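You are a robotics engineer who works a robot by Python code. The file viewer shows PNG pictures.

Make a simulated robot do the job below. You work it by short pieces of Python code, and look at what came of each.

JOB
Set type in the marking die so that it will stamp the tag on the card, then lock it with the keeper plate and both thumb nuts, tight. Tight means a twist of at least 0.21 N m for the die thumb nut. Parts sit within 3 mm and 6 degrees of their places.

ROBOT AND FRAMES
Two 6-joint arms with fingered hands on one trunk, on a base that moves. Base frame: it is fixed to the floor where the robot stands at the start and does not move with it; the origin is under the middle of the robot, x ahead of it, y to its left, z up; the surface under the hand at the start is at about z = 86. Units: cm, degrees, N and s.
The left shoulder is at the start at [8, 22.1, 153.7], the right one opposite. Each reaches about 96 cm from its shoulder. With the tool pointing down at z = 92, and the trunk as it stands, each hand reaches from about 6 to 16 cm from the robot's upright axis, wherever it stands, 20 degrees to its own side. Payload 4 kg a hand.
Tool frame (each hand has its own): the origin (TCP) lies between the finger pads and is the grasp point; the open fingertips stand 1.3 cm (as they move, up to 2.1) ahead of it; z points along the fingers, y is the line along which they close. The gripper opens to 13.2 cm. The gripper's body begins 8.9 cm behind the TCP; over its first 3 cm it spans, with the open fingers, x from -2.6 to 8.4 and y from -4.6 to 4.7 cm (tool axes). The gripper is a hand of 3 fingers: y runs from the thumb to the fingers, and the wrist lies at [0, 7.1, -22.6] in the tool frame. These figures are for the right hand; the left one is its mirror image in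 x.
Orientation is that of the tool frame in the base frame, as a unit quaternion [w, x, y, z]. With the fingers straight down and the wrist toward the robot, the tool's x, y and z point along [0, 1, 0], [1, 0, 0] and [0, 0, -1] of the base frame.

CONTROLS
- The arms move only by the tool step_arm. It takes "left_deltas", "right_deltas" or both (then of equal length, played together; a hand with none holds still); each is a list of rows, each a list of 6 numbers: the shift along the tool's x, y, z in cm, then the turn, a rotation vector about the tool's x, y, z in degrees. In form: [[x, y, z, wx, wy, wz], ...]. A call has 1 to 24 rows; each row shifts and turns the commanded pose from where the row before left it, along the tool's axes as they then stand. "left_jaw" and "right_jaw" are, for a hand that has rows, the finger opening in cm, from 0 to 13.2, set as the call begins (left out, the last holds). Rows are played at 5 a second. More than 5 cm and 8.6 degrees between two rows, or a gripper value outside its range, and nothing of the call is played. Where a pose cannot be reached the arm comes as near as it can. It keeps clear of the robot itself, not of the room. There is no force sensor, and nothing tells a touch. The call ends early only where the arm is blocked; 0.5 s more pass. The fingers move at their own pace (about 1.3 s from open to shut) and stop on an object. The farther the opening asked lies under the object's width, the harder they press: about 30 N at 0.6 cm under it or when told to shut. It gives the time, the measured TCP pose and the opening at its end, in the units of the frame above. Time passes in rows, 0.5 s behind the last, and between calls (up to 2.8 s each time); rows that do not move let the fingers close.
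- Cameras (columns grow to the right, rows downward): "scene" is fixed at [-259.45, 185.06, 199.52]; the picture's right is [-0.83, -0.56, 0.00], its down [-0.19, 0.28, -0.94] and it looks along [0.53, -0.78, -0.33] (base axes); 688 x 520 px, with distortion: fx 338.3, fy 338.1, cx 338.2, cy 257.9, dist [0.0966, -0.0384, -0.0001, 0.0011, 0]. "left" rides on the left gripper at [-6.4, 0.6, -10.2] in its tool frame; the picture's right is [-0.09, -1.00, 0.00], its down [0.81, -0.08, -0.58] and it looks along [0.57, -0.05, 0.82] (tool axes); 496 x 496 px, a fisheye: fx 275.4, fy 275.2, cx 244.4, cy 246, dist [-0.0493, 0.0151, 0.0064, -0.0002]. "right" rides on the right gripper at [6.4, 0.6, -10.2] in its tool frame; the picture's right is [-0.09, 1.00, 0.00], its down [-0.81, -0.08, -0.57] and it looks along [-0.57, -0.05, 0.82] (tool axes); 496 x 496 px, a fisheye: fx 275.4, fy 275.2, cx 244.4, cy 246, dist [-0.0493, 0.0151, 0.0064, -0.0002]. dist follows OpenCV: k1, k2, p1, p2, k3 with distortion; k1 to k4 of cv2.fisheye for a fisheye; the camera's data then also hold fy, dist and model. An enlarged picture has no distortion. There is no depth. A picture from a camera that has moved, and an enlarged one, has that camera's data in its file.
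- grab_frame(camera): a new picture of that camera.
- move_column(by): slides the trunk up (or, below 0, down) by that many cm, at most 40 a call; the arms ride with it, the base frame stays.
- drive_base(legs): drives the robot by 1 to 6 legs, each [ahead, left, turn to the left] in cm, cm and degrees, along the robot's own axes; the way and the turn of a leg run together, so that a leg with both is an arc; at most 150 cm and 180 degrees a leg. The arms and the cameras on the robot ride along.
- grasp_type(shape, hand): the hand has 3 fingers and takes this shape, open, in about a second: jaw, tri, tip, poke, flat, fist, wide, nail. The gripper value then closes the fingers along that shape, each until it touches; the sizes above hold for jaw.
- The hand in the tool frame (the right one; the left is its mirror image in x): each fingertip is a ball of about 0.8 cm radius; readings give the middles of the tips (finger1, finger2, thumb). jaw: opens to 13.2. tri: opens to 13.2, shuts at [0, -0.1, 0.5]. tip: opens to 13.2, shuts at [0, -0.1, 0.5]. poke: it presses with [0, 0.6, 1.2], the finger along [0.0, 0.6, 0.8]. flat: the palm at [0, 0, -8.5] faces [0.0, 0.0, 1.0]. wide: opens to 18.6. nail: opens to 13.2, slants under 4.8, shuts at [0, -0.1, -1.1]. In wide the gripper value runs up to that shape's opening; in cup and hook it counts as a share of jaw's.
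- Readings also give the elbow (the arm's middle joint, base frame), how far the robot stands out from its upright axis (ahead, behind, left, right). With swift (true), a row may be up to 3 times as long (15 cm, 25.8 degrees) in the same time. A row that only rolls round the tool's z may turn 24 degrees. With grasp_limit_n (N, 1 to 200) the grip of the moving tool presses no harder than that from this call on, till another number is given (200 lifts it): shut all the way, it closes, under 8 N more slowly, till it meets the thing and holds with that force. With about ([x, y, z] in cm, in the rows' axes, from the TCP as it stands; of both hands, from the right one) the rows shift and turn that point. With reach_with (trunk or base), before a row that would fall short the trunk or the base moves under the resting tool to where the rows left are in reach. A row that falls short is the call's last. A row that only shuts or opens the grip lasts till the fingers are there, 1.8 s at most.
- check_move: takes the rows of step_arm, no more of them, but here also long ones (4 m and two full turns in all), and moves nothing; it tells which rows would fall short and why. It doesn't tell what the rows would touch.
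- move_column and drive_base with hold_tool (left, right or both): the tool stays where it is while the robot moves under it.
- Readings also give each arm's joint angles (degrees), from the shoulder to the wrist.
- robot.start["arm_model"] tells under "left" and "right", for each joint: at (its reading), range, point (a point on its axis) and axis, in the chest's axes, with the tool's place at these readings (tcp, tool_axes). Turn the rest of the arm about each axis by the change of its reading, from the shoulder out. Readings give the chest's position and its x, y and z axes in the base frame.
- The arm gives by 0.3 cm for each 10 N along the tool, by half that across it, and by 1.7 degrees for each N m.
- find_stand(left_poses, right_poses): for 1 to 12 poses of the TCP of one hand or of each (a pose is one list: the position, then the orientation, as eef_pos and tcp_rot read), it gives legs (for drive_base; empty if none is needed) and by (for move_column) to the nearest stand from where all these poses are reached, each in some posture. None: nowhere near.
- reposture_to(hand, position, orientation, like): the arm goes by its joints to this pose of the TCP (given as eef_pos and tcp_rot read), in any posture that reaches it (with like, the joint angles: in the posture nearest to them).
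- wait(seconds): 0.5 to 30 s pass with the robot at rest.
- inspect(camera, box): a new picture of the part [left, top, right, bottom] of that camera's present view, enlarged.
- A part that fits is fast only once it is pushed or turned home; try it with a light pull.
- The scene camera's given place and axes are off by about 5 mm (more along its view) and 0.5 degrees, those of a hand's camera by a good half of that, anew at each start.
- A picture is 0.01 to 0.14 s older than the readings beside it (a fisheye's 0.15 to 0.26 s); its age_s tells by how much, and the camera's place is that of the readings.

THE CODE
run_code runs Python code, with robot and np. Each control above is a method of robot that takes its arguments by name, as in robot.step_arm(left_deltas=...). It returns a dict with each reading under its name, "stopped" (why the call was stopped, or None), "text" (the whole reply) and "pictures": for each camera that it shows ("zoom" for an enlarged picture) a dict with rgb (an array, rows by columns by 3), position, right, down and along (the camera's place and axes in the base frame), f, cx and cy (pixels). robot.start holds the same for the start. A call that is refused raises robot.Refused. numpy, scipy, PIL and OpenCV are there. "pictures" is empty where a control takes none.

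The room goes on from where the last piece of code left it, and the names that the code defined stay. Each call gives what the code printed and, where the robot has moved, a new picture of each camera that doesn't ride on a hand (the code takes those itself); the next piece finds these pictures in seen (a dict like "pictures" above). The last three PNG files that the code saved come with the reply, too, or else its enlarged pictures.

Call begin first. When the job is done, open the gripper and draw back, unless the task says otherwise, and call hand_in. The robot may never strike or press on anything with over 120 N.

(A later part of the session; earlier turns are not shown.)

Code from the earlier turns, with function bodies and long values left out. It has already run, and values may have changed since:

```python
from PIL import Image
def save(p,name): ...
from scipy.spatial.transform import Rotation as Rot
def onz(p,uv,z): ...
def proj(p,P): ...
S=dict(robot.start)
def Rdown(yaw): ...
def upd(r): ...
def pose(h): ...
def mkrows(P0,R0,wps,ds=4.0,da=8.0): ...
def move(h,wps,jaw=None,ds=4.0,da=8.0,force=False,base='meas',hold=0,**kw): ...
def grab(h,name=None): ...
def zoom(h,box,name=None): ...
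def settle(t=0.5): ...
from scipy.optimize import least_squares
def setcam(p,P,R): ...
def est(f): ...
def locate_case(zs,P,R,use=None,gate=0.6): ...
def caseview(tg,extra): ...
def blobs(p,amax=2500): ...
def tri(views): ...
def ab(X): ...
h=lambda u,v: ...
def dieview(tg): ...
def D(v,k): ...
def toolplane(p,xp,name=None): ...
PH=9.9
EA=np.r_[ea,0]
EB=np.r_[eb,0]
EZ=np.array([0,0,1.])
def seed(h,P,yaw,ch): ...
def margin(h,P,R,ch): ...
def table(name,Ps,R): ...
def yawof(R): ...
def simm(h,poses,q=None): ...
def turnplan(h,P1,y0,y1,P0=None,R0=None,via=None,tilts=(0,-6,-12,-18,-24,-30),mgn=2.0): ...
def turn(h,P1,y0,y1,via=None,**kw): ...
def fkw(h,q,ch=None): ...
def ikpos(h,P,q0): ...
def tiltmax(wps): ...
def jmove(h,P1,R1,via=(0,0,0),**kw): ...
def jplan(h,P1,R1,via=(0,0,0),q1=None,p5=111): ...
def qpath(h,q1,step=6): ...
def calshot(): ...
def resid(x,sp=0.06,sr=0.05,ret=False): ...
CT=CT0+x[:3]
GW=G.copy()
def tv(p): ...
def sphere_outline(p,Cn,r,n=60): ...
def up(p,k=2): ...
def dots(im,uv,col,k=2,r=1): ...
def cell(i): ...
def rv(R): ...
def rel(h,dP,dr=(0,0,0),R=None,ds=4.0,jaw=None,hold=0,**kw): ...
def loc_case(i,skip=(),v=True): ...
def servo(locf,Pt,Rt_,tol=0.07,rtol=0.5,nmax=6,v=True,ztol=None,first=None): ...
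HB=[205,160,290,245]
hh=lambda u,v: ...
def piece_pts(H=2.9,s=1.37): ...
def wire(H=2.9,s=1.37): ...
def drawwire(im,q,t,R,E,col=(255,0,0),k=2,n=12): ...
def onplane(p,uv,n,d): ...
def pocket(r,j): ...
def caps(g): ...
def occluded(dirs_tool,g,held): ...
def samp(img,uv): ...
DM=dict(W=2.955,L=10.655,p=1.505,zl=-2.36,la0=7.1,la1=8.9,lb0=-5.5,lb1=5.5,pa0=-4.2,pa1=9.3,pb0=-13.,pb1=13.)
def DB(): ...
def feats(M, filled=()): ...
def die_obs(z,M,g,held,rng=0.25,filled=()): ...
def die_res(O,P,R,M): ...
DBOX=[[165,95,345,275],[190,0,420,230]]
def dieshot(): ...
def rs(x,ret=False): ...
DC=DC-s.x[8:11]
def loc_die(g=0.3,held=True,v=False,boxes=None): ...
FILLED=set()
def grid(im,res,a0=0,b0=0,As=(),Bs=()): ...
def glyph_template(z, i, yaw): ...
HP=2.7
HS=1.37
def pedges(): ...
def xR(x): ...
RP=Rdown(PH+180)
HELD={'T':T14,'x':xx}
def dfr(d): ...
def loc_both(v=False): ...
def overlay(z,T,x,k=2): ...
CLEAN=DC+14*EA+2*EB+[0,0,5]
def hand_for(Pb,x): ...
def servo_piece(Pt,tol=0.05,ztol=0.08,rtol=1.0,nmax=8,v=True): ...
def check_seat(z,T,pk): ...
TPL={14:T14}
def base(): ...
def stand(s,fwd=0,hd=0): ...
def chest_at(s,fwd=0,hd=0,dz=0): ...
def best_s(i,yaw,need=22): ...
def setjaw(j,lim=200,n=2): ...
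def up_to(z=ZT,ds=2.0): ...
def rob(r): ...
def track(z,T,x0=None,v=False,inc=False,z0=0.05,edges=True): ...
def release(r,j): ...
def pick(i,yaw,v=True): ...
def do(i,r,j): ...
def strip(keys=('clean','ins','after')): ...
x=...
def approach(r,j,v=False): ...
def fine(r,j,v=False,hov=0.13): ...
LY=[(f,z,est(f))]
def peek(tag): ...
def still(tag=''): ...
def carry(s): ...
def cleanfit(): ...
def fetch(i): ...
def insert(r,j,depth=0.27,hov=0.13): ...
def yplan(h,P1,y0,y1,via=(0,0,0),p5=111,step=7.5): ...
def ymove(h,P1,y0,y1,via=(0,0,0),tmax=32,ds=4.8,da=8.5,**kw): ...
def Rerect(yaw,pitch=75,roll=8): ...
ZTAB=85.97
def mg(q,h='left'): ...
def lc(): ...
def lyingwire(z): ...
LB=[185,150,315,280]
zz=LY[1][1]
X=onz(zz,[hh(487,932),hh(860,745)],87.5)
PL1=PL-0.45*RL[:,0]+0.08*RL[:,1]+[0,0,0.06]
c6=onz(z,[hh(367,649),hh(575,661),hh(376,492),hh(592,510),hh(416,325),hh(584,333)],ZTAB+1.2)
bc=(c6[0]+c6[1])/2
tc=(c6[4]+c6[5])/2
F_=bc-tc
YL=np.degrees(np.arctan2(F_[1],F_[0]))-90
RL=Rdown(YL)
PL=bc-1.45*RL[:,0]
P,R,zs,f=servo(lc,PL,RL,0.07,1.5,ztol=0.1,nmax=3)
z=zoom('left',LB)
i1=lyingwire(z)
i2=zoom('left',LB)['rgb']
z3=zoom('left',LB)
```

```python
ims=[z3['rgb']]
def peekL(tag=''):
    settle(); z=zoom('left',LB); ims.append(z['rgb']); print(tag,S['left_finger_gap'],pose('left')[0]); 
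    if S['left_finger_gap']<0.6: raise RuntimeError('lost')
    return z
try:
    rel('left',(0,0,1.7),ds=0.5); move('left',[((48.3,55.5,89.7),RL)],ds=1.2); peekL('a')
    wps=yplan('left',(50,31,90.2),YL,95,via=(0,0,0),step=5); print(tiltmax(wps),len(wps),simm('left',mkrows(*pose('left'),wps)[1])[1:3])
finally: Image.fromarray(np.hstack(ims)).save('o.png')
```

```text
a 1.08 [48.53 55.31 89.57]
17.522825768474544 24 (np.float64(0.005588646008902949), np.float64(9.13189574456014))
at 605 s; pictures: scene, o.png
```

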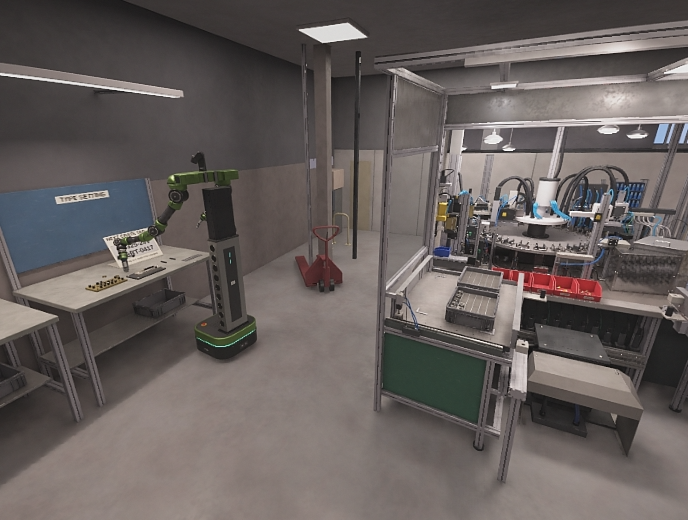

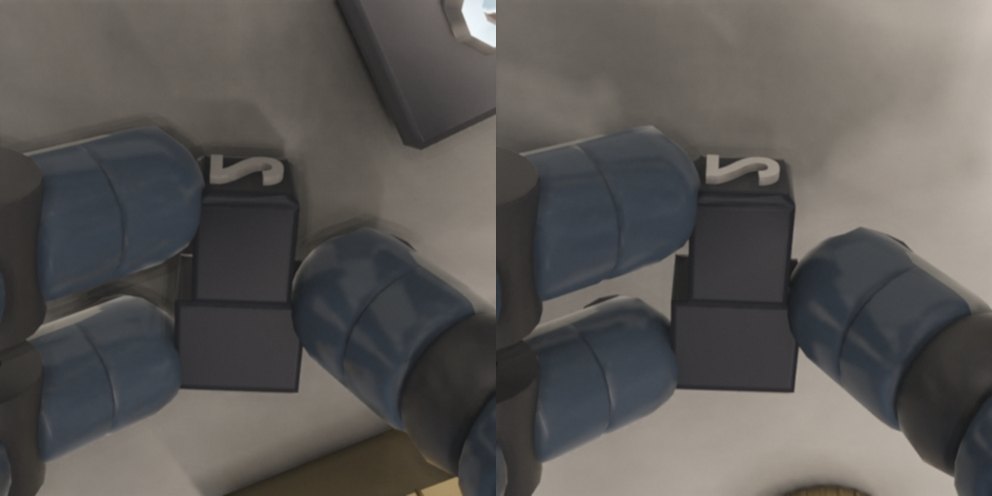

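```python
ims=[]
try:
    move('left',wps,ds=1.5,da=5); peekL('b')
    move('left',[((44,22,90.5),Rdown(95))],ds=1.5); peekL('c')
    wps=[((44-0.0*t,22,90.5+1.5*t),Rerect(95,75*t,8*t)) for t in np.linspace(0,1,16)[1:]]
    rows,poses=mkrows(*pose('left'),wps,2,5.5); print(simm('left',poses)[:3]); print(robot.check_move(left_deltas=rows[:24])['text'])
    move('left',wps,ds=2,da=5.5); zE=peekL('d'); print(S['left_joint angles'],S['left_elbow'])
finally: Image.fromarray(np.hstack(ims)).save('o.png')
s1=zoom('scene',[130,225,215,290],'z1.png'); f=grab('left','l.png')
```

```text
b 1.08 [49.85 31.07 90.32]
c 1.08 [44.22 22.01 90.54]
(array([ 15.62, -26.45,   0.  ,  88.04,  92.83, -47.94, -19.9 ]), np.float64(0.0029356996374385177), np.float64(11.319589372326414))
left hand would fall short: row 15 (row 15: the arm would meet the robot's body; short by 0.1 cm and 5.0 degrees; the last pose is in reach with the trunk moved by 5.0 cm; with reach_with the robot looks for a place from which the rows are in reach)
left fingertips at the last pose, as now bent (base frame): [[44.5, 23.2, 93.2], [43.9, 23.5, 90.9], [44.4, 20.5, 91.7]]
clock: 620.9
left_eef_pos: [43.94, 22.02, 91.99]
left_tcp_rot: [0.575, 0.0, 0.815, 0.076]
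left_finger_gap: 1.08
left_shape: tip
left_fingertips: [[-1.16, 1.3, 0.48], [1.13, 1.29, 0.54], [0.05, -1.67, 0.4]]
left_joint angles: [14.7, -27.8, 0.0, 91.9, 87.4, -46.4, -10.9]
left_elbow: [-5.98, 18.4, 118.58]
left hand out of reach, approached as far as the arm can: row 15 (row 15: the arm would meet the robot's body; short by 0.1 cm and 4.0 degrees)
right_eef_pos: [48.09, -24.78, 112.1]
right_tcp_rot: [0.041, 0.954, -0.182, 0.234]
right_finger_gap: 13.21
right_shape: jaw
right_fingertips: [[1.21, 7.42, 0.5], [-1.21, 7.37, 0.44], [0.01, -7.52, 0.4]]
right_joint angles: [12.2, -9.0, 0.0, 133.4, 35.2, -90.0, 101.0]
right_elbow: [6.07, -21.52, 116.14]
left joints allow a turn about the tool's z of: [260.0, 0.0]
trunk travel left (down, up): [-78.7, 5.3]
robot x, y, heading: [0.17, 0.39, 0.6]
stands out: [52.5, 29.0, 31.5, 33.9]
chest position: [-0.14, -0.0, 153.49]
chest axes: [[0.9999, 0.0106, -0.0008], [-0.0106, 0.9999, 0.0001], [0.0008, -0.0001, 1.0]]
Traceback (most recent call last):
  File "code81", line 8, in <module>
    move('left',wps,ds=2,da=5.5); zE=peekL('d'); print(S['left_joint angles'],S['left_elbow'])
    ~~~~^^^^^^^^^^^^^^^^^^^^^^^^
  File "code6", line 15, in move
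    print(r['text']); CMD[h]=pose(h); raise RuntimeError('move short')
                                      ^^^^^^^^^^^^^^^^^^^^^^^^^^^^^^^^
RuntimeError: move short
at 621 s; pictures: scene, o.png
```

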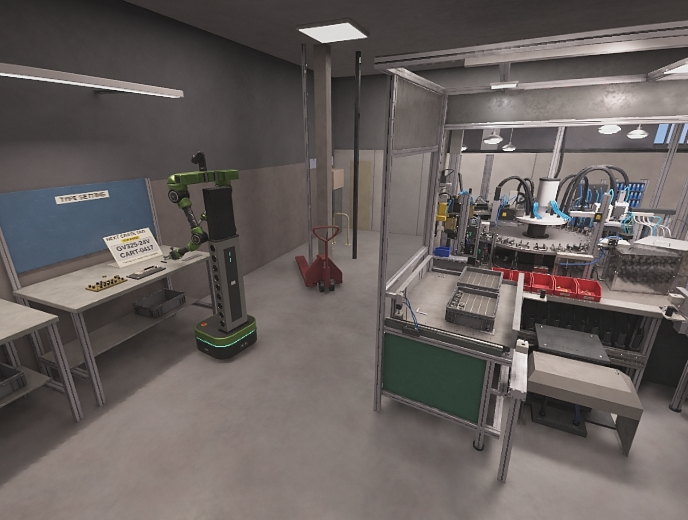

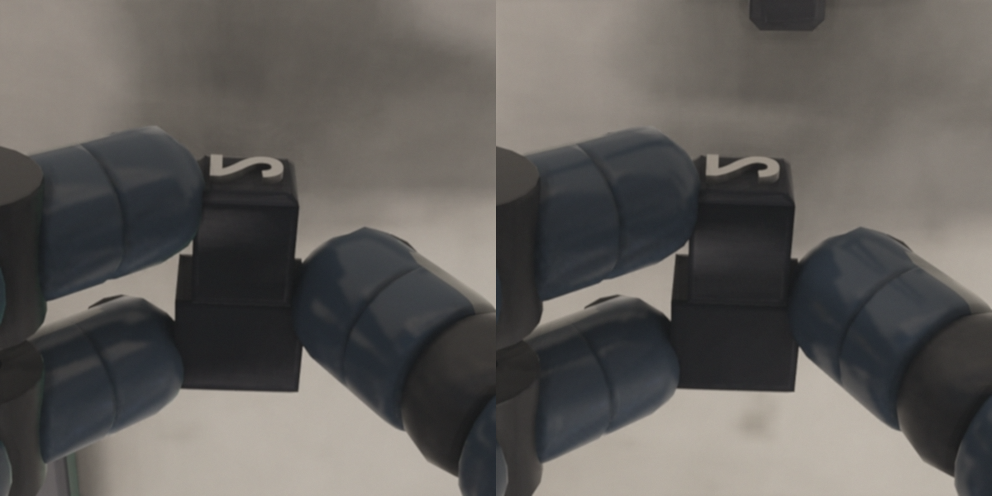

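```python
upd(robot.move_column(by=5,hold_tool='left')); print(pose('left')[0],S['left_elbow'])
def cmove(h,wps,ds=4.0,da=8.0,**kw):
    rows,poses=mkrows(*pose(h),wps,ds,da)
    if len(rows)<=24:
        t=robot.check_move(**{h+'_deltas':rows})['text']
        if 'fall short' in t: raise RuntimeError(t)
    return move(h,wps,ds=ds,da=da,**kw)
cmove('left',[((44,22,91.5),Rerect(95))],ds=1,da=3)
ims=[]; zE=peekL(); Image.fromarray(up(zE)).save('o.png')
s1=zoom('scene',[150,235,215,284],'z1.png'); f=grab('left','l.png')
```

```text
[43.99 22.02 91.94] [-3.35, 19.54, 122.39]
 1.18 [43.98 21.91 91.49]
at 624 s; pictures: scene, o.png, z1.png, l.png
```

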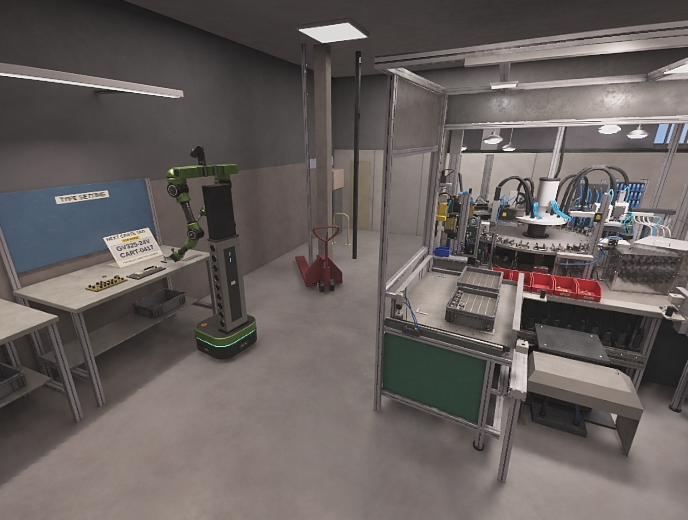

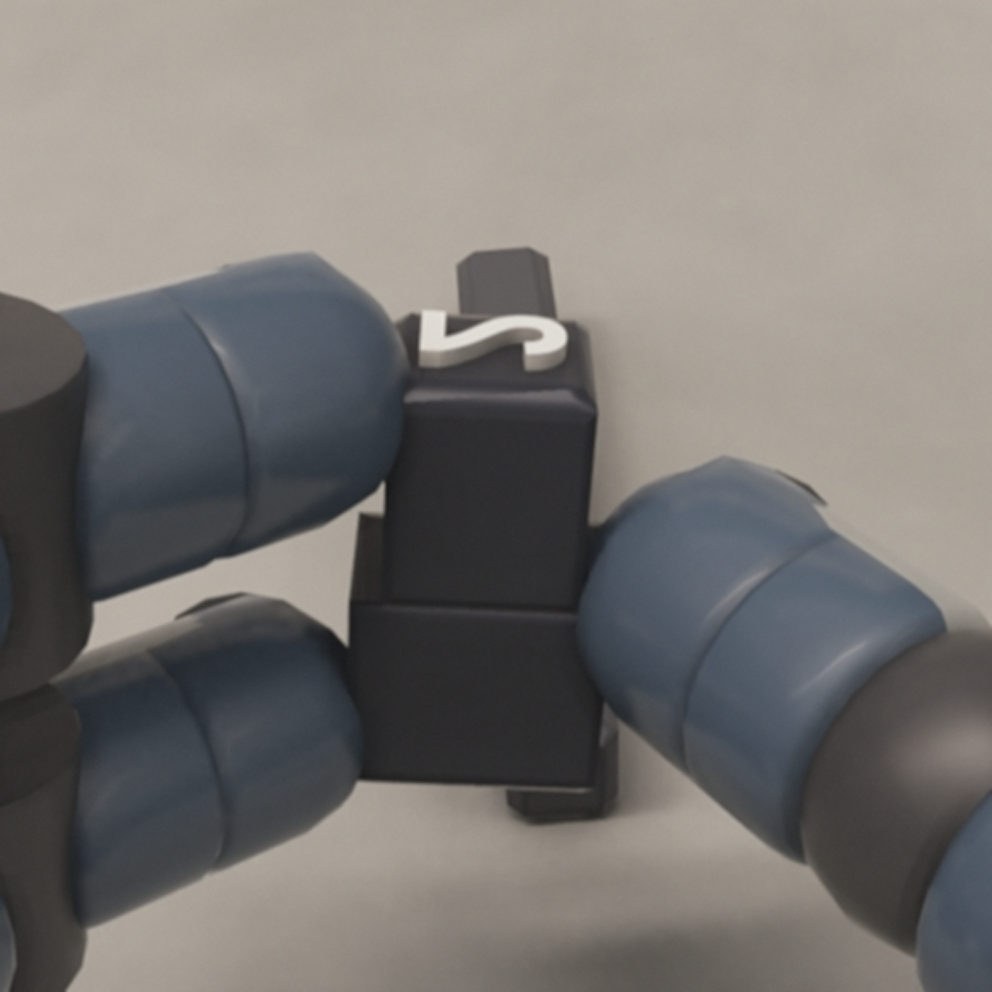

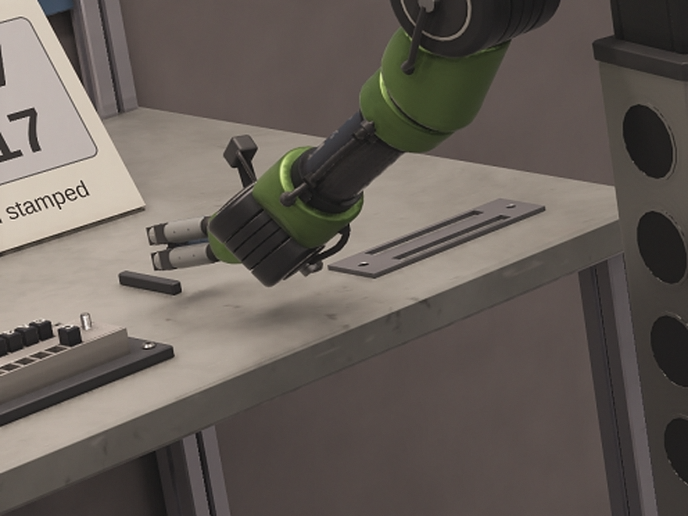

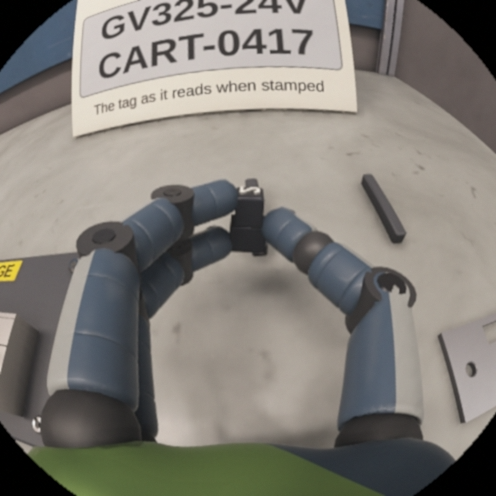

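```python
q=tv(zE); M0=np.c_[[0,0,-1],[0,1,0],[1,0,0]].astype(float)   # piece x -> -tool z (the face toward the hand), piece z -> tool x
ob=[((0.6,-0.8,HP),(594,787)),((0.6,0.8,HS),(351,601)),((0.6,0.6,HS),(385,603)),((-0.6,0.8,HS),(359,514)),((0.6,-0.6,0.02),(597,412)),((0.6,-0.6,HS),(578,610))]
def rs(x): return np.r_[np.concatenate([proj(q,x[:3]+xR(x)@M0@np.array(a))[0]-hh(*b) for a,b in ob]),(x[2]-0.8)/0.05,x[3:5]/3]
s=least_squares(rs,[-1.3,0,0.8,0,0,0]); print(s.x,s.fun)
Rh=Rerect(95); Rpc=Rh@xR(s.x)@M0; print('piece axis',-Rpc[:,2])
cs=np.array([s.x[:3]+xR(s.x)@M0@[a,b,HP] for a in(-.6,.6) for b in(-.8,.8)])@Rh.T; print(cs[:,2])
for nm,p_,r_ in [('f2',(1.2,1.42,0.55),0.8),('thumb',(0,-1.55,0.45),0.87),('thumb knuckle',(0,-4.5,-4.4),1.15),('f2 knuckle',(1.2,4.4,-4.4),1.15),('body',(2.8,-4.6,-8.9),0)]: print(nm,(Rh@p_)[2]-r_)
```

```text
[-1.24 -0.01  0.86 -0.06  0.84 -2.73] [-0.22  0.3   0.14  1.03 -0.57  0.63  0.15 -1.36  0.06 -1.15  0.44  0.69  1.12 -0.02  0.28]
piece axis [ 0.28 -0.06  0.96]
[-1.86 -1.71 -1.54 -1.39]
f2 -1.8911699294639304
thumb -1.2010534126643462
thumb knuckle -0.648557916152568
f2 knuckle -0.557747920664243
body -1.0373955716173946
at 624 s; pictures: none, as the robot has not moved
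```

```python
RE=Rerect(95,77,9)
cmove('left',[((42.3,22,90),RE),((42.3,22,88.6),RE)],ds=0.6,da=2)
ims=[]; ref=peekL()['rgb'].astype(float)
for k in range(5):
    rel('left',(0,0,-0.17)); z=peekL(); f=grab('left'); P,R=est(f); print(k,P[2],np.abs(z['rgb'][150:400,170:310].astype(float)-ref[150:400,170:310]).mean())
    if P[2]<88.02: break
Image.fromarray(np.hstack([ims[0],ims[-2],ims[-1]])).save('o.png'); s1=zoom('scene',[150,240,205,281],'z1.png')
```

```text
1.18 [42.12 22.08 88.79]
 1.18 [42.14 22.03 88.52]
0 88.55816086472444 3.2516285714285713
 1.19 [42.18 22.   88.47]
1 88.37019326943428 4.67672380952381
 1.19 [42.24 21.95 87.97]
2 88.033931947162 5.8185714285714285
 1.19 [42.28 22.18 87.98]
3 87.90226726407059 6.301657142857143
at 630 s; pictures: scene, o.png, z1.png
```

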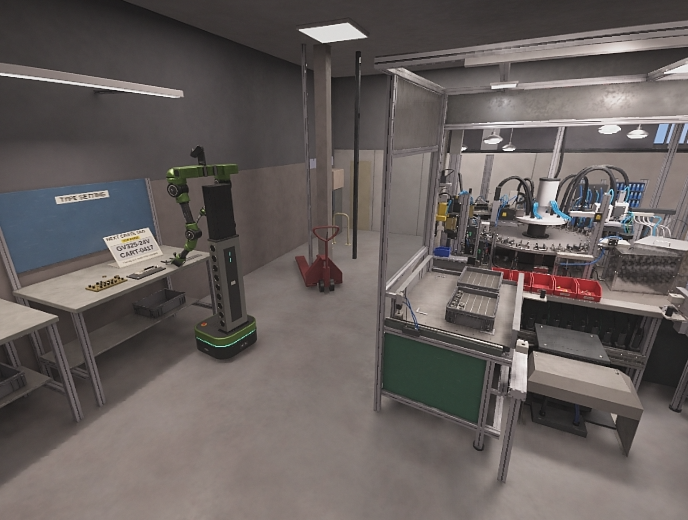

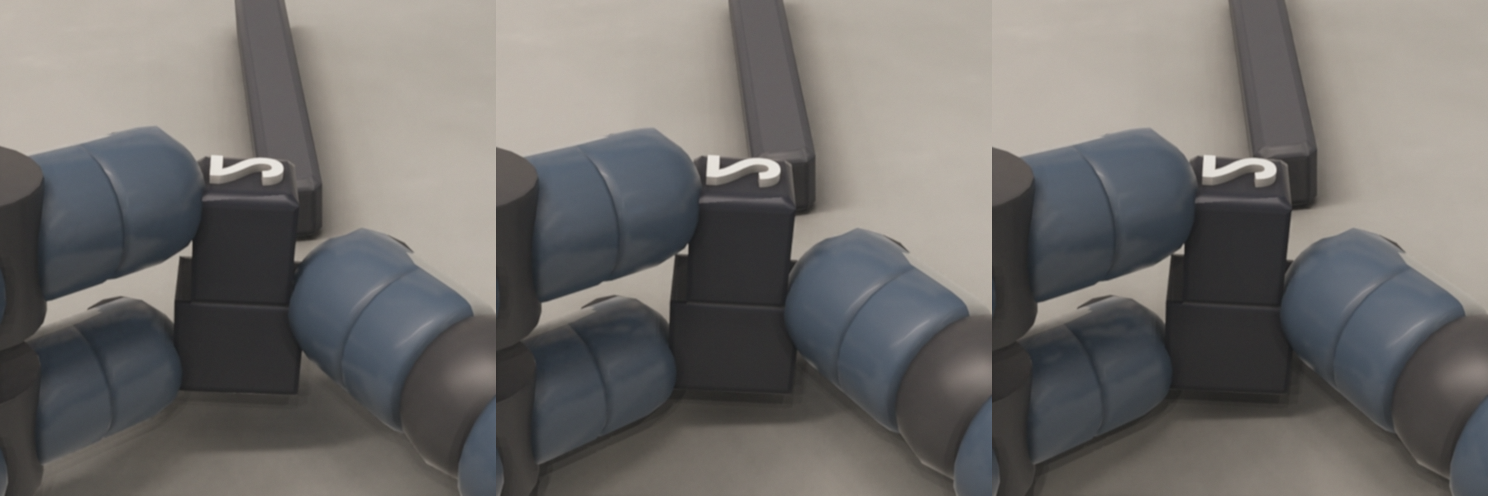

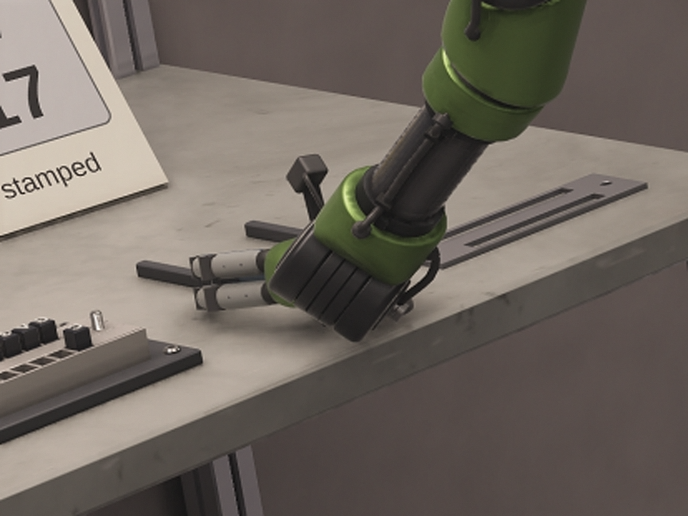

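```python
ims=[]
rel('left',(0,0,-0.08)); z=zoom('left',LB); ims.append(z['rgb']); print(pose('left')[0])
setjaw(1.55,2,6); settle(1); ims.append(zoom('left',LB)['rgb']); print(S['left_finger_gap'])
setjaw(2.6,2,10); settle(1); ims.append(zoom('left',LB)['rgb']); print(S['left_finger_gap'])
Image.fromarray(np.hstack(ims)).save('o.png')
```

```text
[42.15 22.18 87.92]
1.52
2.57
at 636 s; pictures: scene, o.png
```

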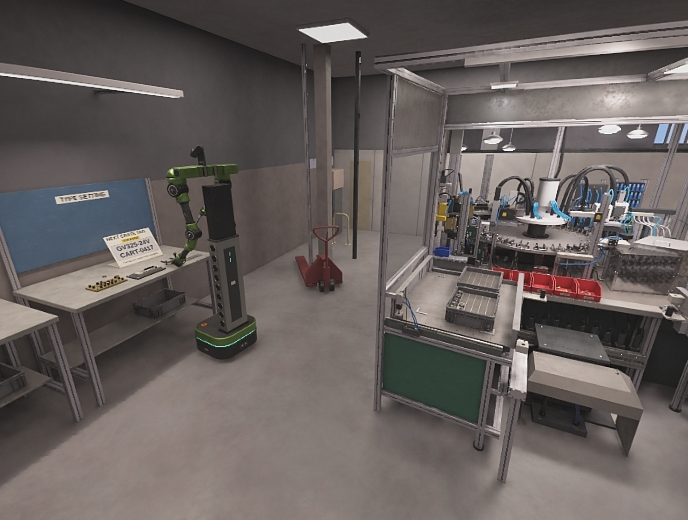

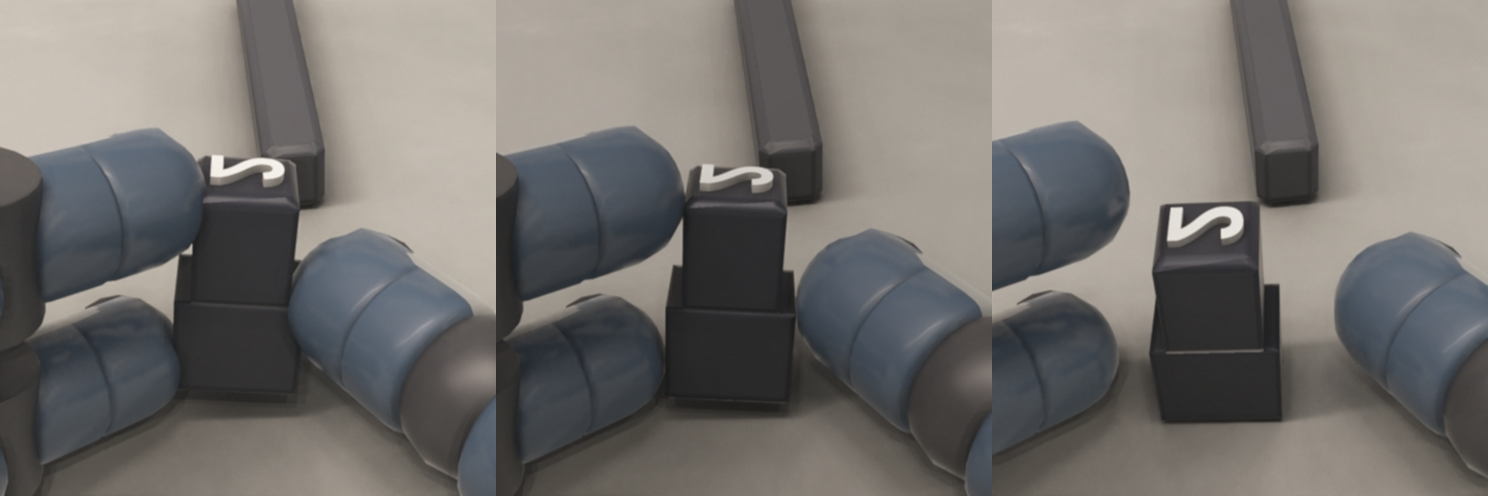

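```python
setjaw(3.4,200,2); rel('left',(0,0,5.5),ds=0.8)
cmove('left',[((43,22,94.5),Rerect(95,77*t,9*t)) for t in np.linspace(1,0,12)[1:]],ds=3,da=8)
setjaw(1.9)
move('left',[((43.3,22.2,92.0),Rdown(95))]); settle(); f=grab('left'); P,R=est(f); z=zoom('left',LB); setcam(z,P,R)
b=blobs(z,amax=9000); print(b); X=onz(z,b,86.05+2.9); print(X); save(z,'z1.png')
```

```text
[]
[]
at 644 s; pictures: scene, z1.png
```

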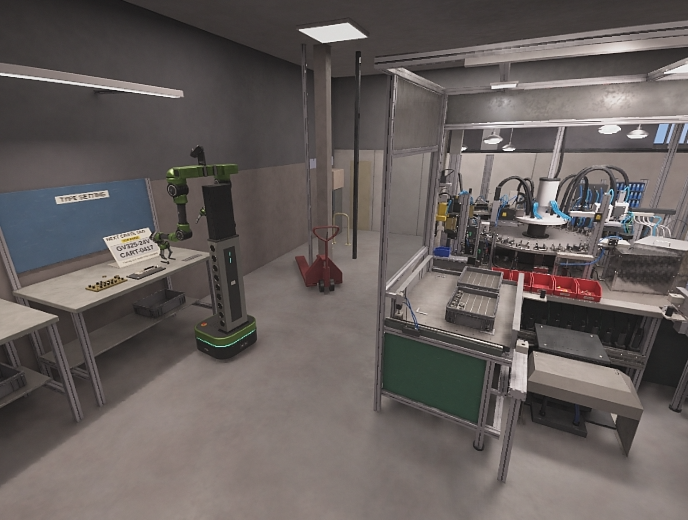

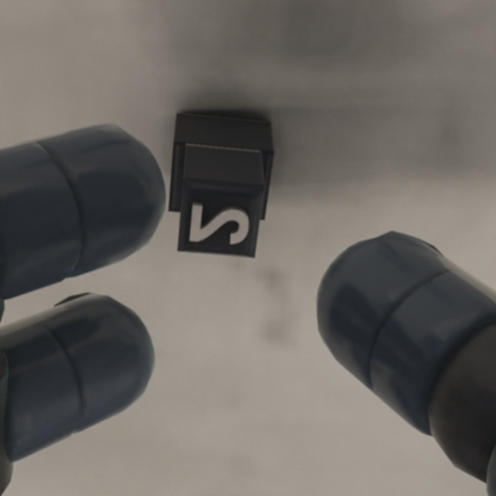

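```python
T=TPL[5]; ZS=88.74
FREE={'X':onz(z,[[219,224]],ZS+0.2)[0]-[0,0,0.2]}
def loc_free():
    settle(); f=grab('left'); P,R=est(f); z=zoom('left',HB if P[2]<ZS+1.8 else LB); setcam(z,P,R)
    x0=np.r_[R.T@(FREE['X']-P),0,0,0,0,0,0]; x,info=track(z,T,x0,edges=False)
    if info['ng']<130 or info['eg']>0.7: save(z,'z1.png'); raise RuntimeError('free piece not found %s %s'%(x,info))
    FREE.update(X=P+R@x[:3],x=x,z=z,P=P,R=R); FREE['X'][2]=ZS
    # scale check
    es=[track(z,T,x+np.r_[(x[:3]-CT)/(x[2]-CT[2])*dz,np.zeros(6)],inc=True)[1]['eg'] for dz in(-0.3,-0.15,0,0.15,0.3)]
    print('   in tool',np.round(x[[0,1,2,5]],2),es); return x,P,R
for hz in (1.6,1.6,0.7,0.06,0.06,0.06,0.06):
    x,P,R=loc_free(); d=x[:3]-[0,0.18,hz]
    if hz<0.1 and np.abs(d).max()<0.07: break
    rel('left',R@d*(1 if np.abs(d).max()>0.2 else 0.7),R@[0,0,x[5]] if abs(x[5])>1.2 else (0,0,0),R,ds=0.6)
x,P,R=loc_free(); Image.fromarray(overlay(FREE['z'],T,x)).save('o.png')
```

```text
in tool [0.55 0.18 3.28 0.58] [0.28, 0.13, 0.19, 0.33, 0.53]
   in tool [0.   0.3  1.61 0.54] [0.52, 0.33, 0.43, 0.78, 1.06]
   in tool [0.   0.3  1.61 0.61] [0.51, 0.34, 0.46, 0.79, 1.06]
Traceback (most recent call last):
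  File "code87", line 13, in <module>
    x,P,R=loc_free(); d=x[:3]-[0,0.18,hz]
          ~~~~~~~~^^
  File "code87", line 7, in loc_free
    if info['ng']<130 or info['eg']>0.7: save(z,'z1.png'); raise RuntimeError('free piece not found %s %s'%(x,info))
                                                           ^^^^^^^^^^^^^^^^^^^^^^^^^^^^^^^^^^^^^^^^^^^^^^^^^^^^^^^^^
RuntimeError: free piece not found [ 0.07  0.16  0.77  0.    0.    0.3   0.   -0.   -0.  ] {'ng': 160, 'eg': 0.79, 'ne': [0, 0, 0, 0, 0], 'ee': None}
at 648 s; pictures: scene, z1.png
```

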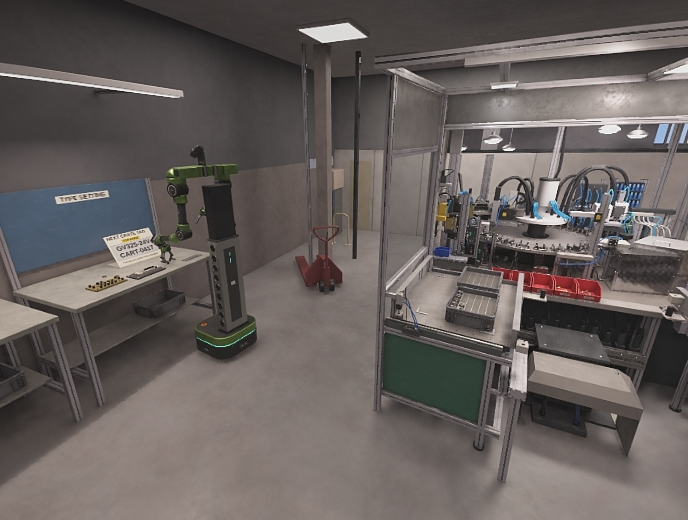

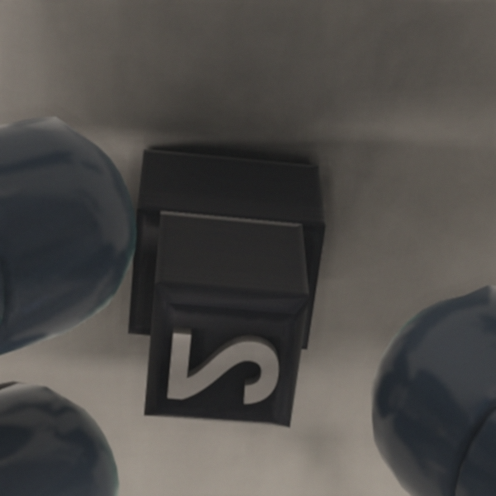

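```python
z=zoom('left',HB); q=tv(z); P,R=est(grab('left'))
ob=[((-0.6,0.8,HP),(144,150)),((-0.6,-0.8,HP),(319,165)),((0.6,0.8,HS),(129,334)),((0.6,-0.8,HS),(307,349)),((0.6,0.6,0),(145,414)),((0.6,-0.6,0),(290,426)),((-0.6,-0.8,HS),(325,224))]
s=least_squares(lambda x:np.r_[np.concatenate([proj(q,x[:3]+xR(x)@np.array(a))[0]-b for a,b in ob]),x[3:5]/0.2],[0,0.2,0.7,0,0,0]); print(s.x,s.fun); print((P+R@s.x[:3]))
ZS=0.5*((P+R@s.x[:3])[2]+88.74); print(ZS)
def loc_free():
    settle(); f=grab('left'); P,R=est(f); z=zoom('left',HB); setcam(z,P,R)
    x0=np.r_[R.T@(FREE['X']-P),0,0,0,0,0,0]; x,info=track(z,T,x0,edges=False)
    if info['ng']<110 or info['eg']>1.5: save(z,'z1.png'); raise RuntimeError('free piece not found %s %s'%(x,info))
    FREE.update(X=P+R@x[:3],x=x,z=z,P=P,R=R); FREE['X'][2]=ZS
    print('   in tool',np.round(x[[0,1,2,5]],2),info['eg']); return x,P,R
FREE['X']=P+R@s.x[:3]; FREE['X'][2]=ZS
for hz in (0.03,)*5:
    x,P,R=loc_free(); d=x[:3]-[0,0.17,hz]
    if np.abs(d).max()<0.07: break
    rel('left',R@d*(1 if np.abs(d).max()>0.2 else 0.7),R=R,ds=0.4)
x,P,R=loc_free(); Image.fromarray(overlay(FREE['z'],T,x)).save('o.png')
```

```text
[-0.    0.17  0.63 -0.01  0.35  0.19] [ 1.22 -0.96 -1.46 -0.64  0.91 -0.97  0.41 -1.27 -0.21  1.34 -0.22  0.97 -0.6   1.22 -0.07  1.76]
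[42.61 22.45 88.88]
88.81032230688183
   in tool [0.03 0.17 0.7  0.51] 0.52
   in tool [0.06 0.11 0.01 0.48] 0.4
   in tool [0.06 0.11 0.01 0.49] 0.38
at 651 s; pictures: scene, o.png
```

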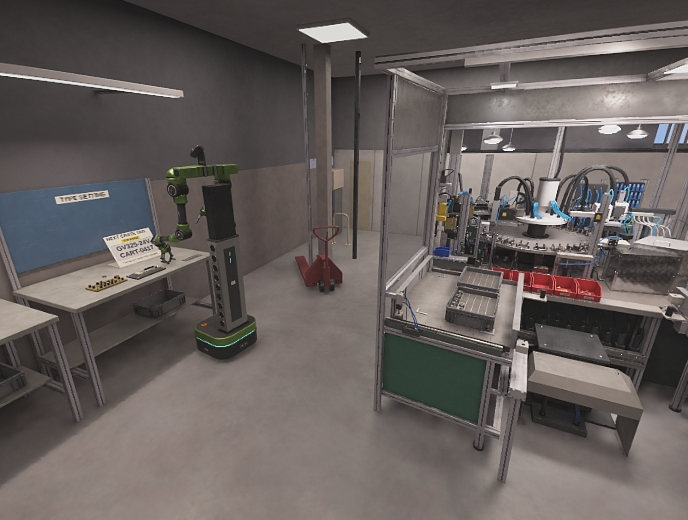

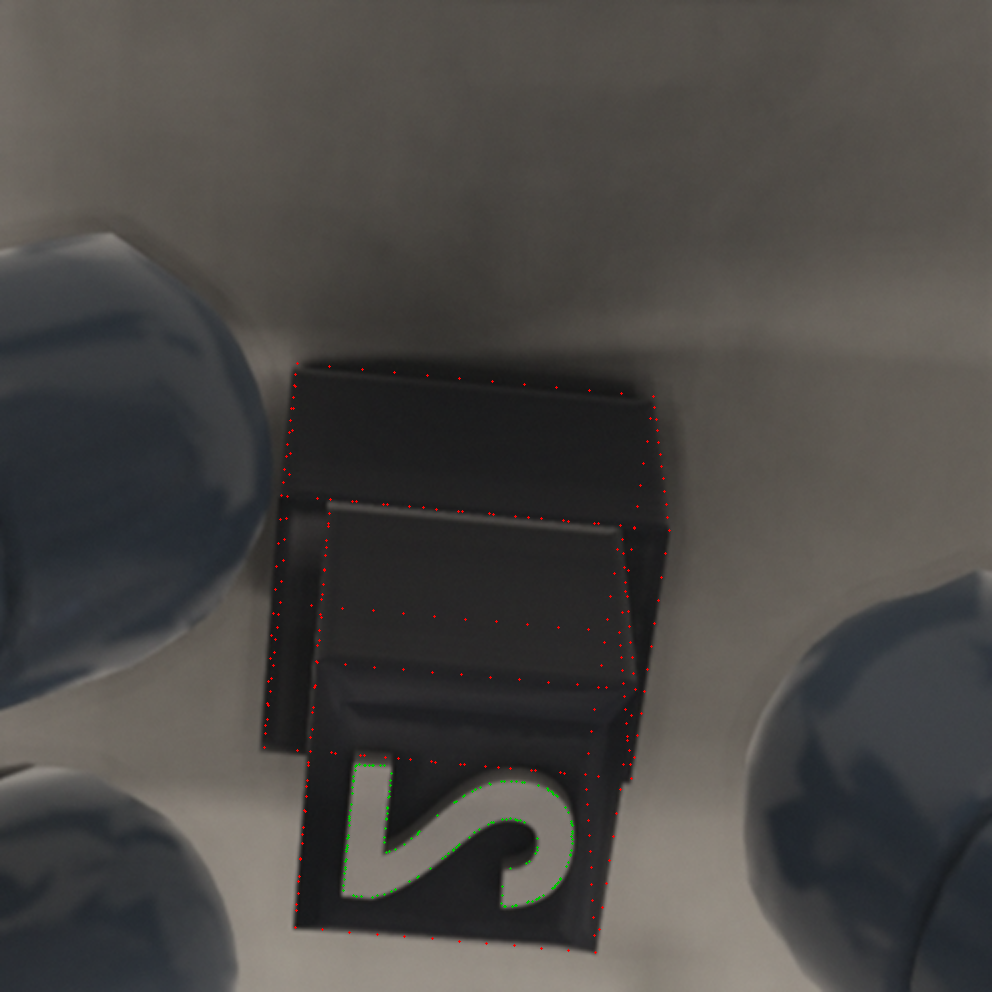

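```python
setjaw(0,3,9); settle(); z1=zoom('left',HB); rel('left',(0,0,0.5),ds=0.25); settle(2); z2=zoom('left',HB)
HELD.clear(); HELD.update(T=T,i=5,z0=0.0,pics=[z1['rgb'],z2['rgb']]); HELD['x'],info=track(z2,T,z0=0.0,edges=False); print(HELD['x'],info,S['left_finger_gap'])
try:
    rel('left',(0,0,4.5),ds=1); still('up')
    ymove('left',np.r_[CLEAN[:2],94.5],95,PH+180,via=(2,0,0),ds=1.8,da=5); still('turn')
    cleanfit(); approach(0,6); insert(0,6); release(0,6)
finally: Image.fromarray(strip()).save('o.png')
```

```text
[-0.04  0.2  -0.    0.    0.    6.11 -0.    0.    0.  ] {'ng': 160, 'eg': 0.32, 'ne': [0, 0, 0, 0, 0], 'ee': None} 0.3
   turn moved [0.04 0.08 3.7 ] 160 0.54 0.5
  piece [-0.02  0.27 -0.02  3.79  2.73  8.89  0.02 -0.   -0.07] bottom [0.13 0.1  2.67] {'ng': 160, 'eg': 0.14, 'ne': [12, 8, 1, 4, 1], 'ee': 0.07}
  die n 24 e 0.003 [-0.02 -0.04  0.05  0.01  0.03 -0.  ]
   step1 [ 0.04  0.   -0.06] rot [-0.2  0.1 -0.4] shift in hand [-0.01 -0.02 -0.83] 0.53
  die n 24 e 0.003 [-0.   -0.01 -0.02  0.01  0.07 -0.03]
   step2 [ 0.04 -0.02 -0.13] rot [-0.2  0.1 -0.6] shift in hand [-0.01 -0.02 -0.97] 0.57
   step2 [-0.03 -0.   -0.19] rot [-0.2  0.1 -0.7] shift in hand [-0.01 -0.03 -1.07] 0.57
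   step2 [-0.03 -0.02 -0.2 ] rot [-0.2  0.2 -0.5] shift in hand [-0.   -0.02 -0.85] 0.6
  seat (array([0.01, 0.01, 0.  ]), 0.1, 160, 0.21)
at 687 s; pictures: scene, o.png
```

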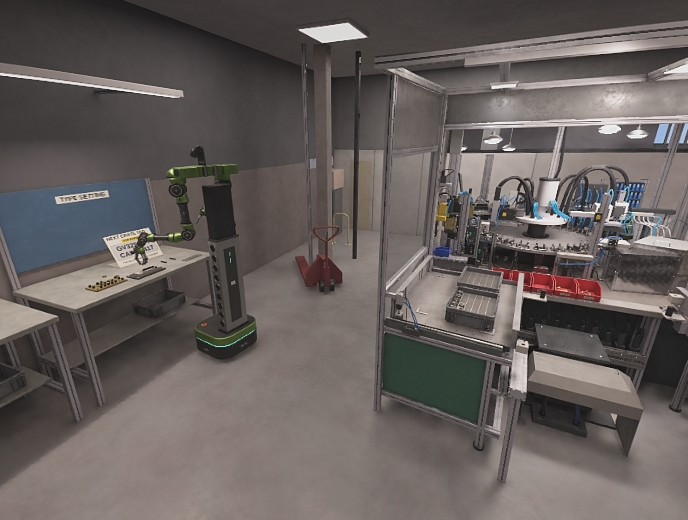

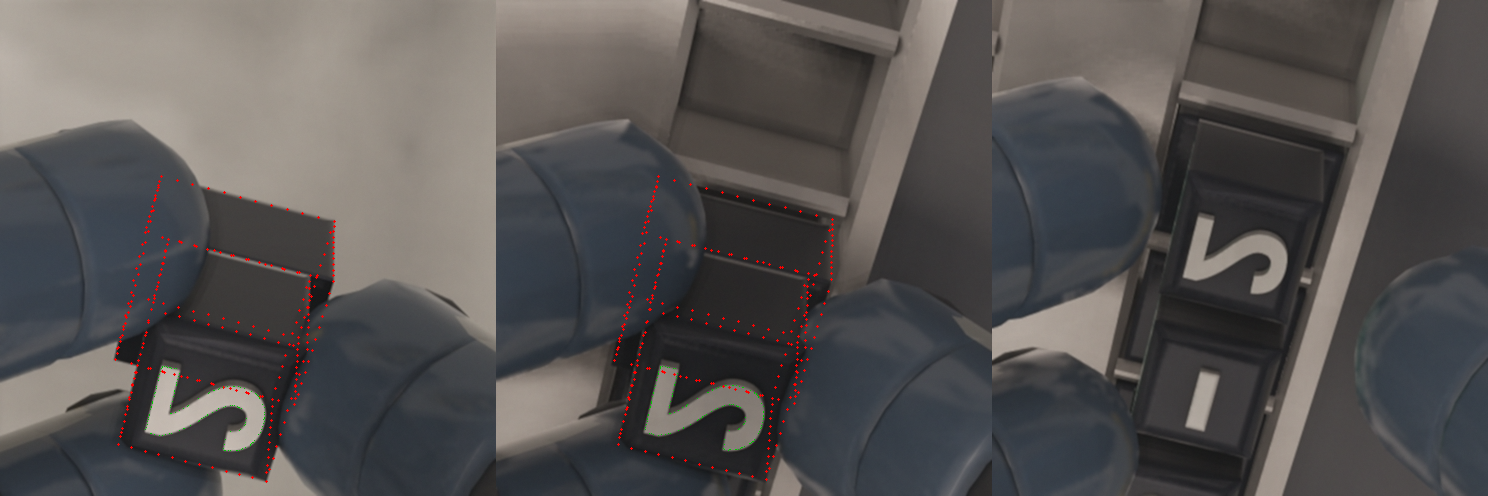

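```python
def boxfor(f,pts,pad=4):
    uv=proj(f,pts); lo=np.clip(uv.min(0)-pad,0,495); hi=np.clip(uv.max(0)+pad,0,495); return [lo[0],lo[1],hi[0],hi[1]]
def loc_die(g=0.3,held=True,v=False,boxes=None):
    settle(); f=grab('left'); P,R=est(f)
    if boxes is None:
        setcam(f,P,R)
        boxes=[DBOX[0],boxfor(f,[DC+a*EA+b*EB+DM['zl']*EZ for a in(6.5,9.5) for b in(-6,6)],0)]
        if (P-DC)@EB>0.5: boxes.append(boxfor(f,[DC+a*EA+b*EB for a in(-3.3,3.3) for b in(5,11.2)]))
    zs=[zoom('left',b) for b in boxes]; P2,R2=P,R
    for rng in (0.3,0.1):
        for z in zs: setcam(z,P2,R2)
        O=np.vstack([die_obs(z,DM,g,held,rng,FILLED) for z in zs])
        def rs(x): return np.r_[die_res(O,P+x[:3],Rot.from_rotvec(np.radians(x[3:])).as_matrix()@R,DM)/0.01,x[:3]/0.15,x[3:]/0.07]
        s=least_squares(rs,np.r_[P2-P,0,0,0],loss='soft_l1'); s=least_squares(rs,s.x,loss='cauchy'); P2=P+s.x[:3]; R2=Rot.from_rotvec(np.radians(s.x[3:])).as_matrix()@R
    for z in zs+[f]: setcam(z,P2,R2)
    e=np.median(np.abs(s.fun[:-6]))*0.01; F=feats(DM); nb=sum(F[int(i)][0]==1 for i in O[:,0])
    if v or e>0.012 or len(O)<22 or nb<4 or np.abs(s.x[:3]).max()>0.3: print('  die n',len(O),nb,'e',round(e,3),s.x)
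    return P2,R2,zs,f
rowsim=[]; do(7,0,7)
```

```text
piece 7 -> 0 7
  at piece [-0.04  0.22  0.09] glyph off [ 0.01 -0.01] [0.67 0.84]
  gaps 0.24 0.24 held [ 0.06  0.22 -5.11] 160 0.2
  piece [ 0.05  0.21  0.08  0.84  0.45 -5.5   0.02  0.   -0.1 ] bottom [0.07 0.17 2.78] {'ng': 160, 'eg': 0.25, 'ne': [7, 8, 3, 9, 1], 'ee': 0.16}
   step1 [ 0.04  0.06 -0.16] rot [-0.1 -0.  -0.1] shift in hand [ 0.   -0.   -0.22] 0.24
   step2 [-0.05  0.   -0.26] rot [-0.1  0.   0.2] shift in hand [-0.   -0.    0.09] 0.24
  seat (array([0.02, 0.05, 0.  ]), -1.8, 160, 0.34)
at 725 s; pictures: scene, o.png
```

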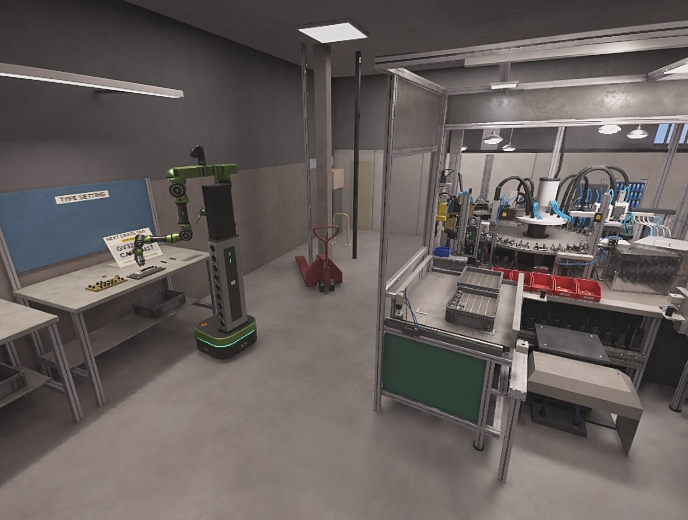

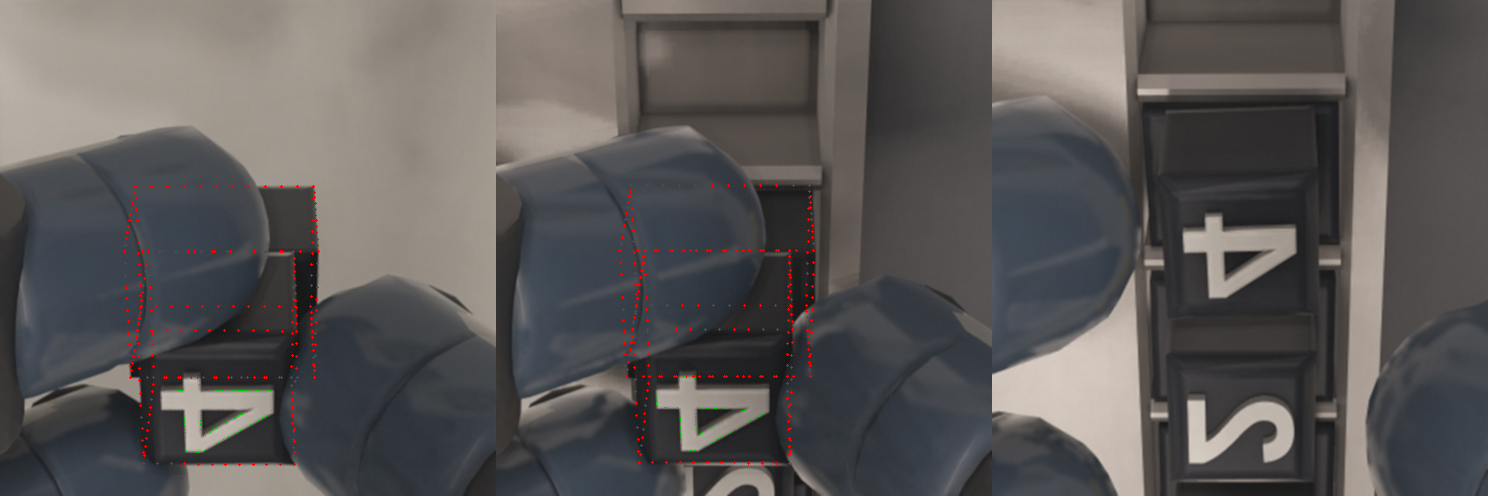

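```python
for i in (23,13,8,3):
    res=[]
    for fwd in (0,5,9):
        for s in range(-4,36,3):
            ch=chest_at(s,fwd); ms=[margin('left',GW[i]+[0,0,zz],Rdown(PH),ch) for zz in(-0.2,4.2)]
            res.append((round(min(m for m,q in ms),1),s,fwd,int(ms[0][1][3]),int(ms[1][1][5])))
    print(i,[max(r for r in res if r[2]==fw) for fw in(0,5,9)])
```

```text
23 [(np.float64(7.8), 2, 0, 27, -107), (np.float64(8.7), -1, 5, 37, -106), (np.float64(11.2), -4, 9, 38, -103)]
13 [(np.float64(3.8), 14, 0, 31, -111), (np.float64(6.8), 8, 5, 33, -108), (np.float64(8.4), 5, 9, 37, -106)]
8 [(np.float64(4.6), 26, 0, 19, -108), (np.float64(5.6), 23, 5, 37, -109), (np.float64(11.0), 17, 9, 27, -103)]
3 [(np.float64(1.9), 26, 0, 26, -113), (np.float64(6.2), 17, 5, 23, -108), (np.float64(6.5), 14, 9, 33, -108)]
at 725 s; pictures: none, as the robot has not moved
```

```python
FST={23:-1,13:8,8:23,3:17}
def fetch_flip(i):
    s=FST[i]; setjaw(1.8)
    move('left',[(np.r_[CLEAN[:2],95.5],RP)]); stand(s,5)
    t=ymove('left',np.r_[cell(i)[:2],93.4],PH+180,PH,via=(-3,-3,2.5)); print('  tilt',round(t),S['left_joint angles'])
    pick(i,PH); up_to(93.5,1.0); still('up')
    mid=np.r_[(CLEAN+EB*s+EA*5)[:2],94.5]
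    t=ymove('left',mid,PH,PH+180,via=(-3,-3,1.8),ds=1.8,da=5); settle(); still('turn'); stand(0); still('drive'); cleanfit()
def do(i,r,j):
    print('piece',i,'->',r,j)
    try: (fetch_flip if i in FST else fetch)(i); approach(r,j); insert(r,j); release(r,j)
    finally:
        s_=strip(); 
        if s_.shape[1]<1488: s_=np.pad(s_,((0,0),(0,1488-s_.shape[1]),(0,0)))
        rowsim.append(s_); Image.fromarray(np.vstack(rowsim[-4:])).save('o.png')
rowsim=[]; do(23,0,8)
```

```text
piece 23 -> 0 8
  tilt 23 [56.9, 27.3, 0.0, 51.4, -29.5, -106.1, -49.0]
  at piece [0.02 0.22 0.03] glyph off [-0.   -0.01] [0.81 0.85]
  gaps 0.61 0.61 held [0.01 0.16 5.76] 160 0.22
  piece [-0.03  0.17 -0.04  1.7   0.67  6.06  0.02  0.   -0.16] bottom [0.01 0.09 2.66] {'ng': 160, 'eg': 0.45, 'ne': [12, 8, 2, 6, 1], 'ee': 0.06}
   step1 [ 0.   -0.04 -0.12] rot [-0.1  0.1  0. ] shift in hand [-0.   -0.   -0.15] 0.62
   step2 [ 0.05 -0.02 -0.21] rot [-0.  0. -0.] shift in hand [ 0.   -0.   -0.19] 0.62
   step2 [ 0.03 -0.02 -0.25] rot [-0.  0.  0.] shift in hand [ 0.    0.02 -0.15] 0.53
  seat (array([0.01, 0.04, 0.  ]), -1.3, 160, 0.42)
at 790 s; pictures: scene, o.png
```

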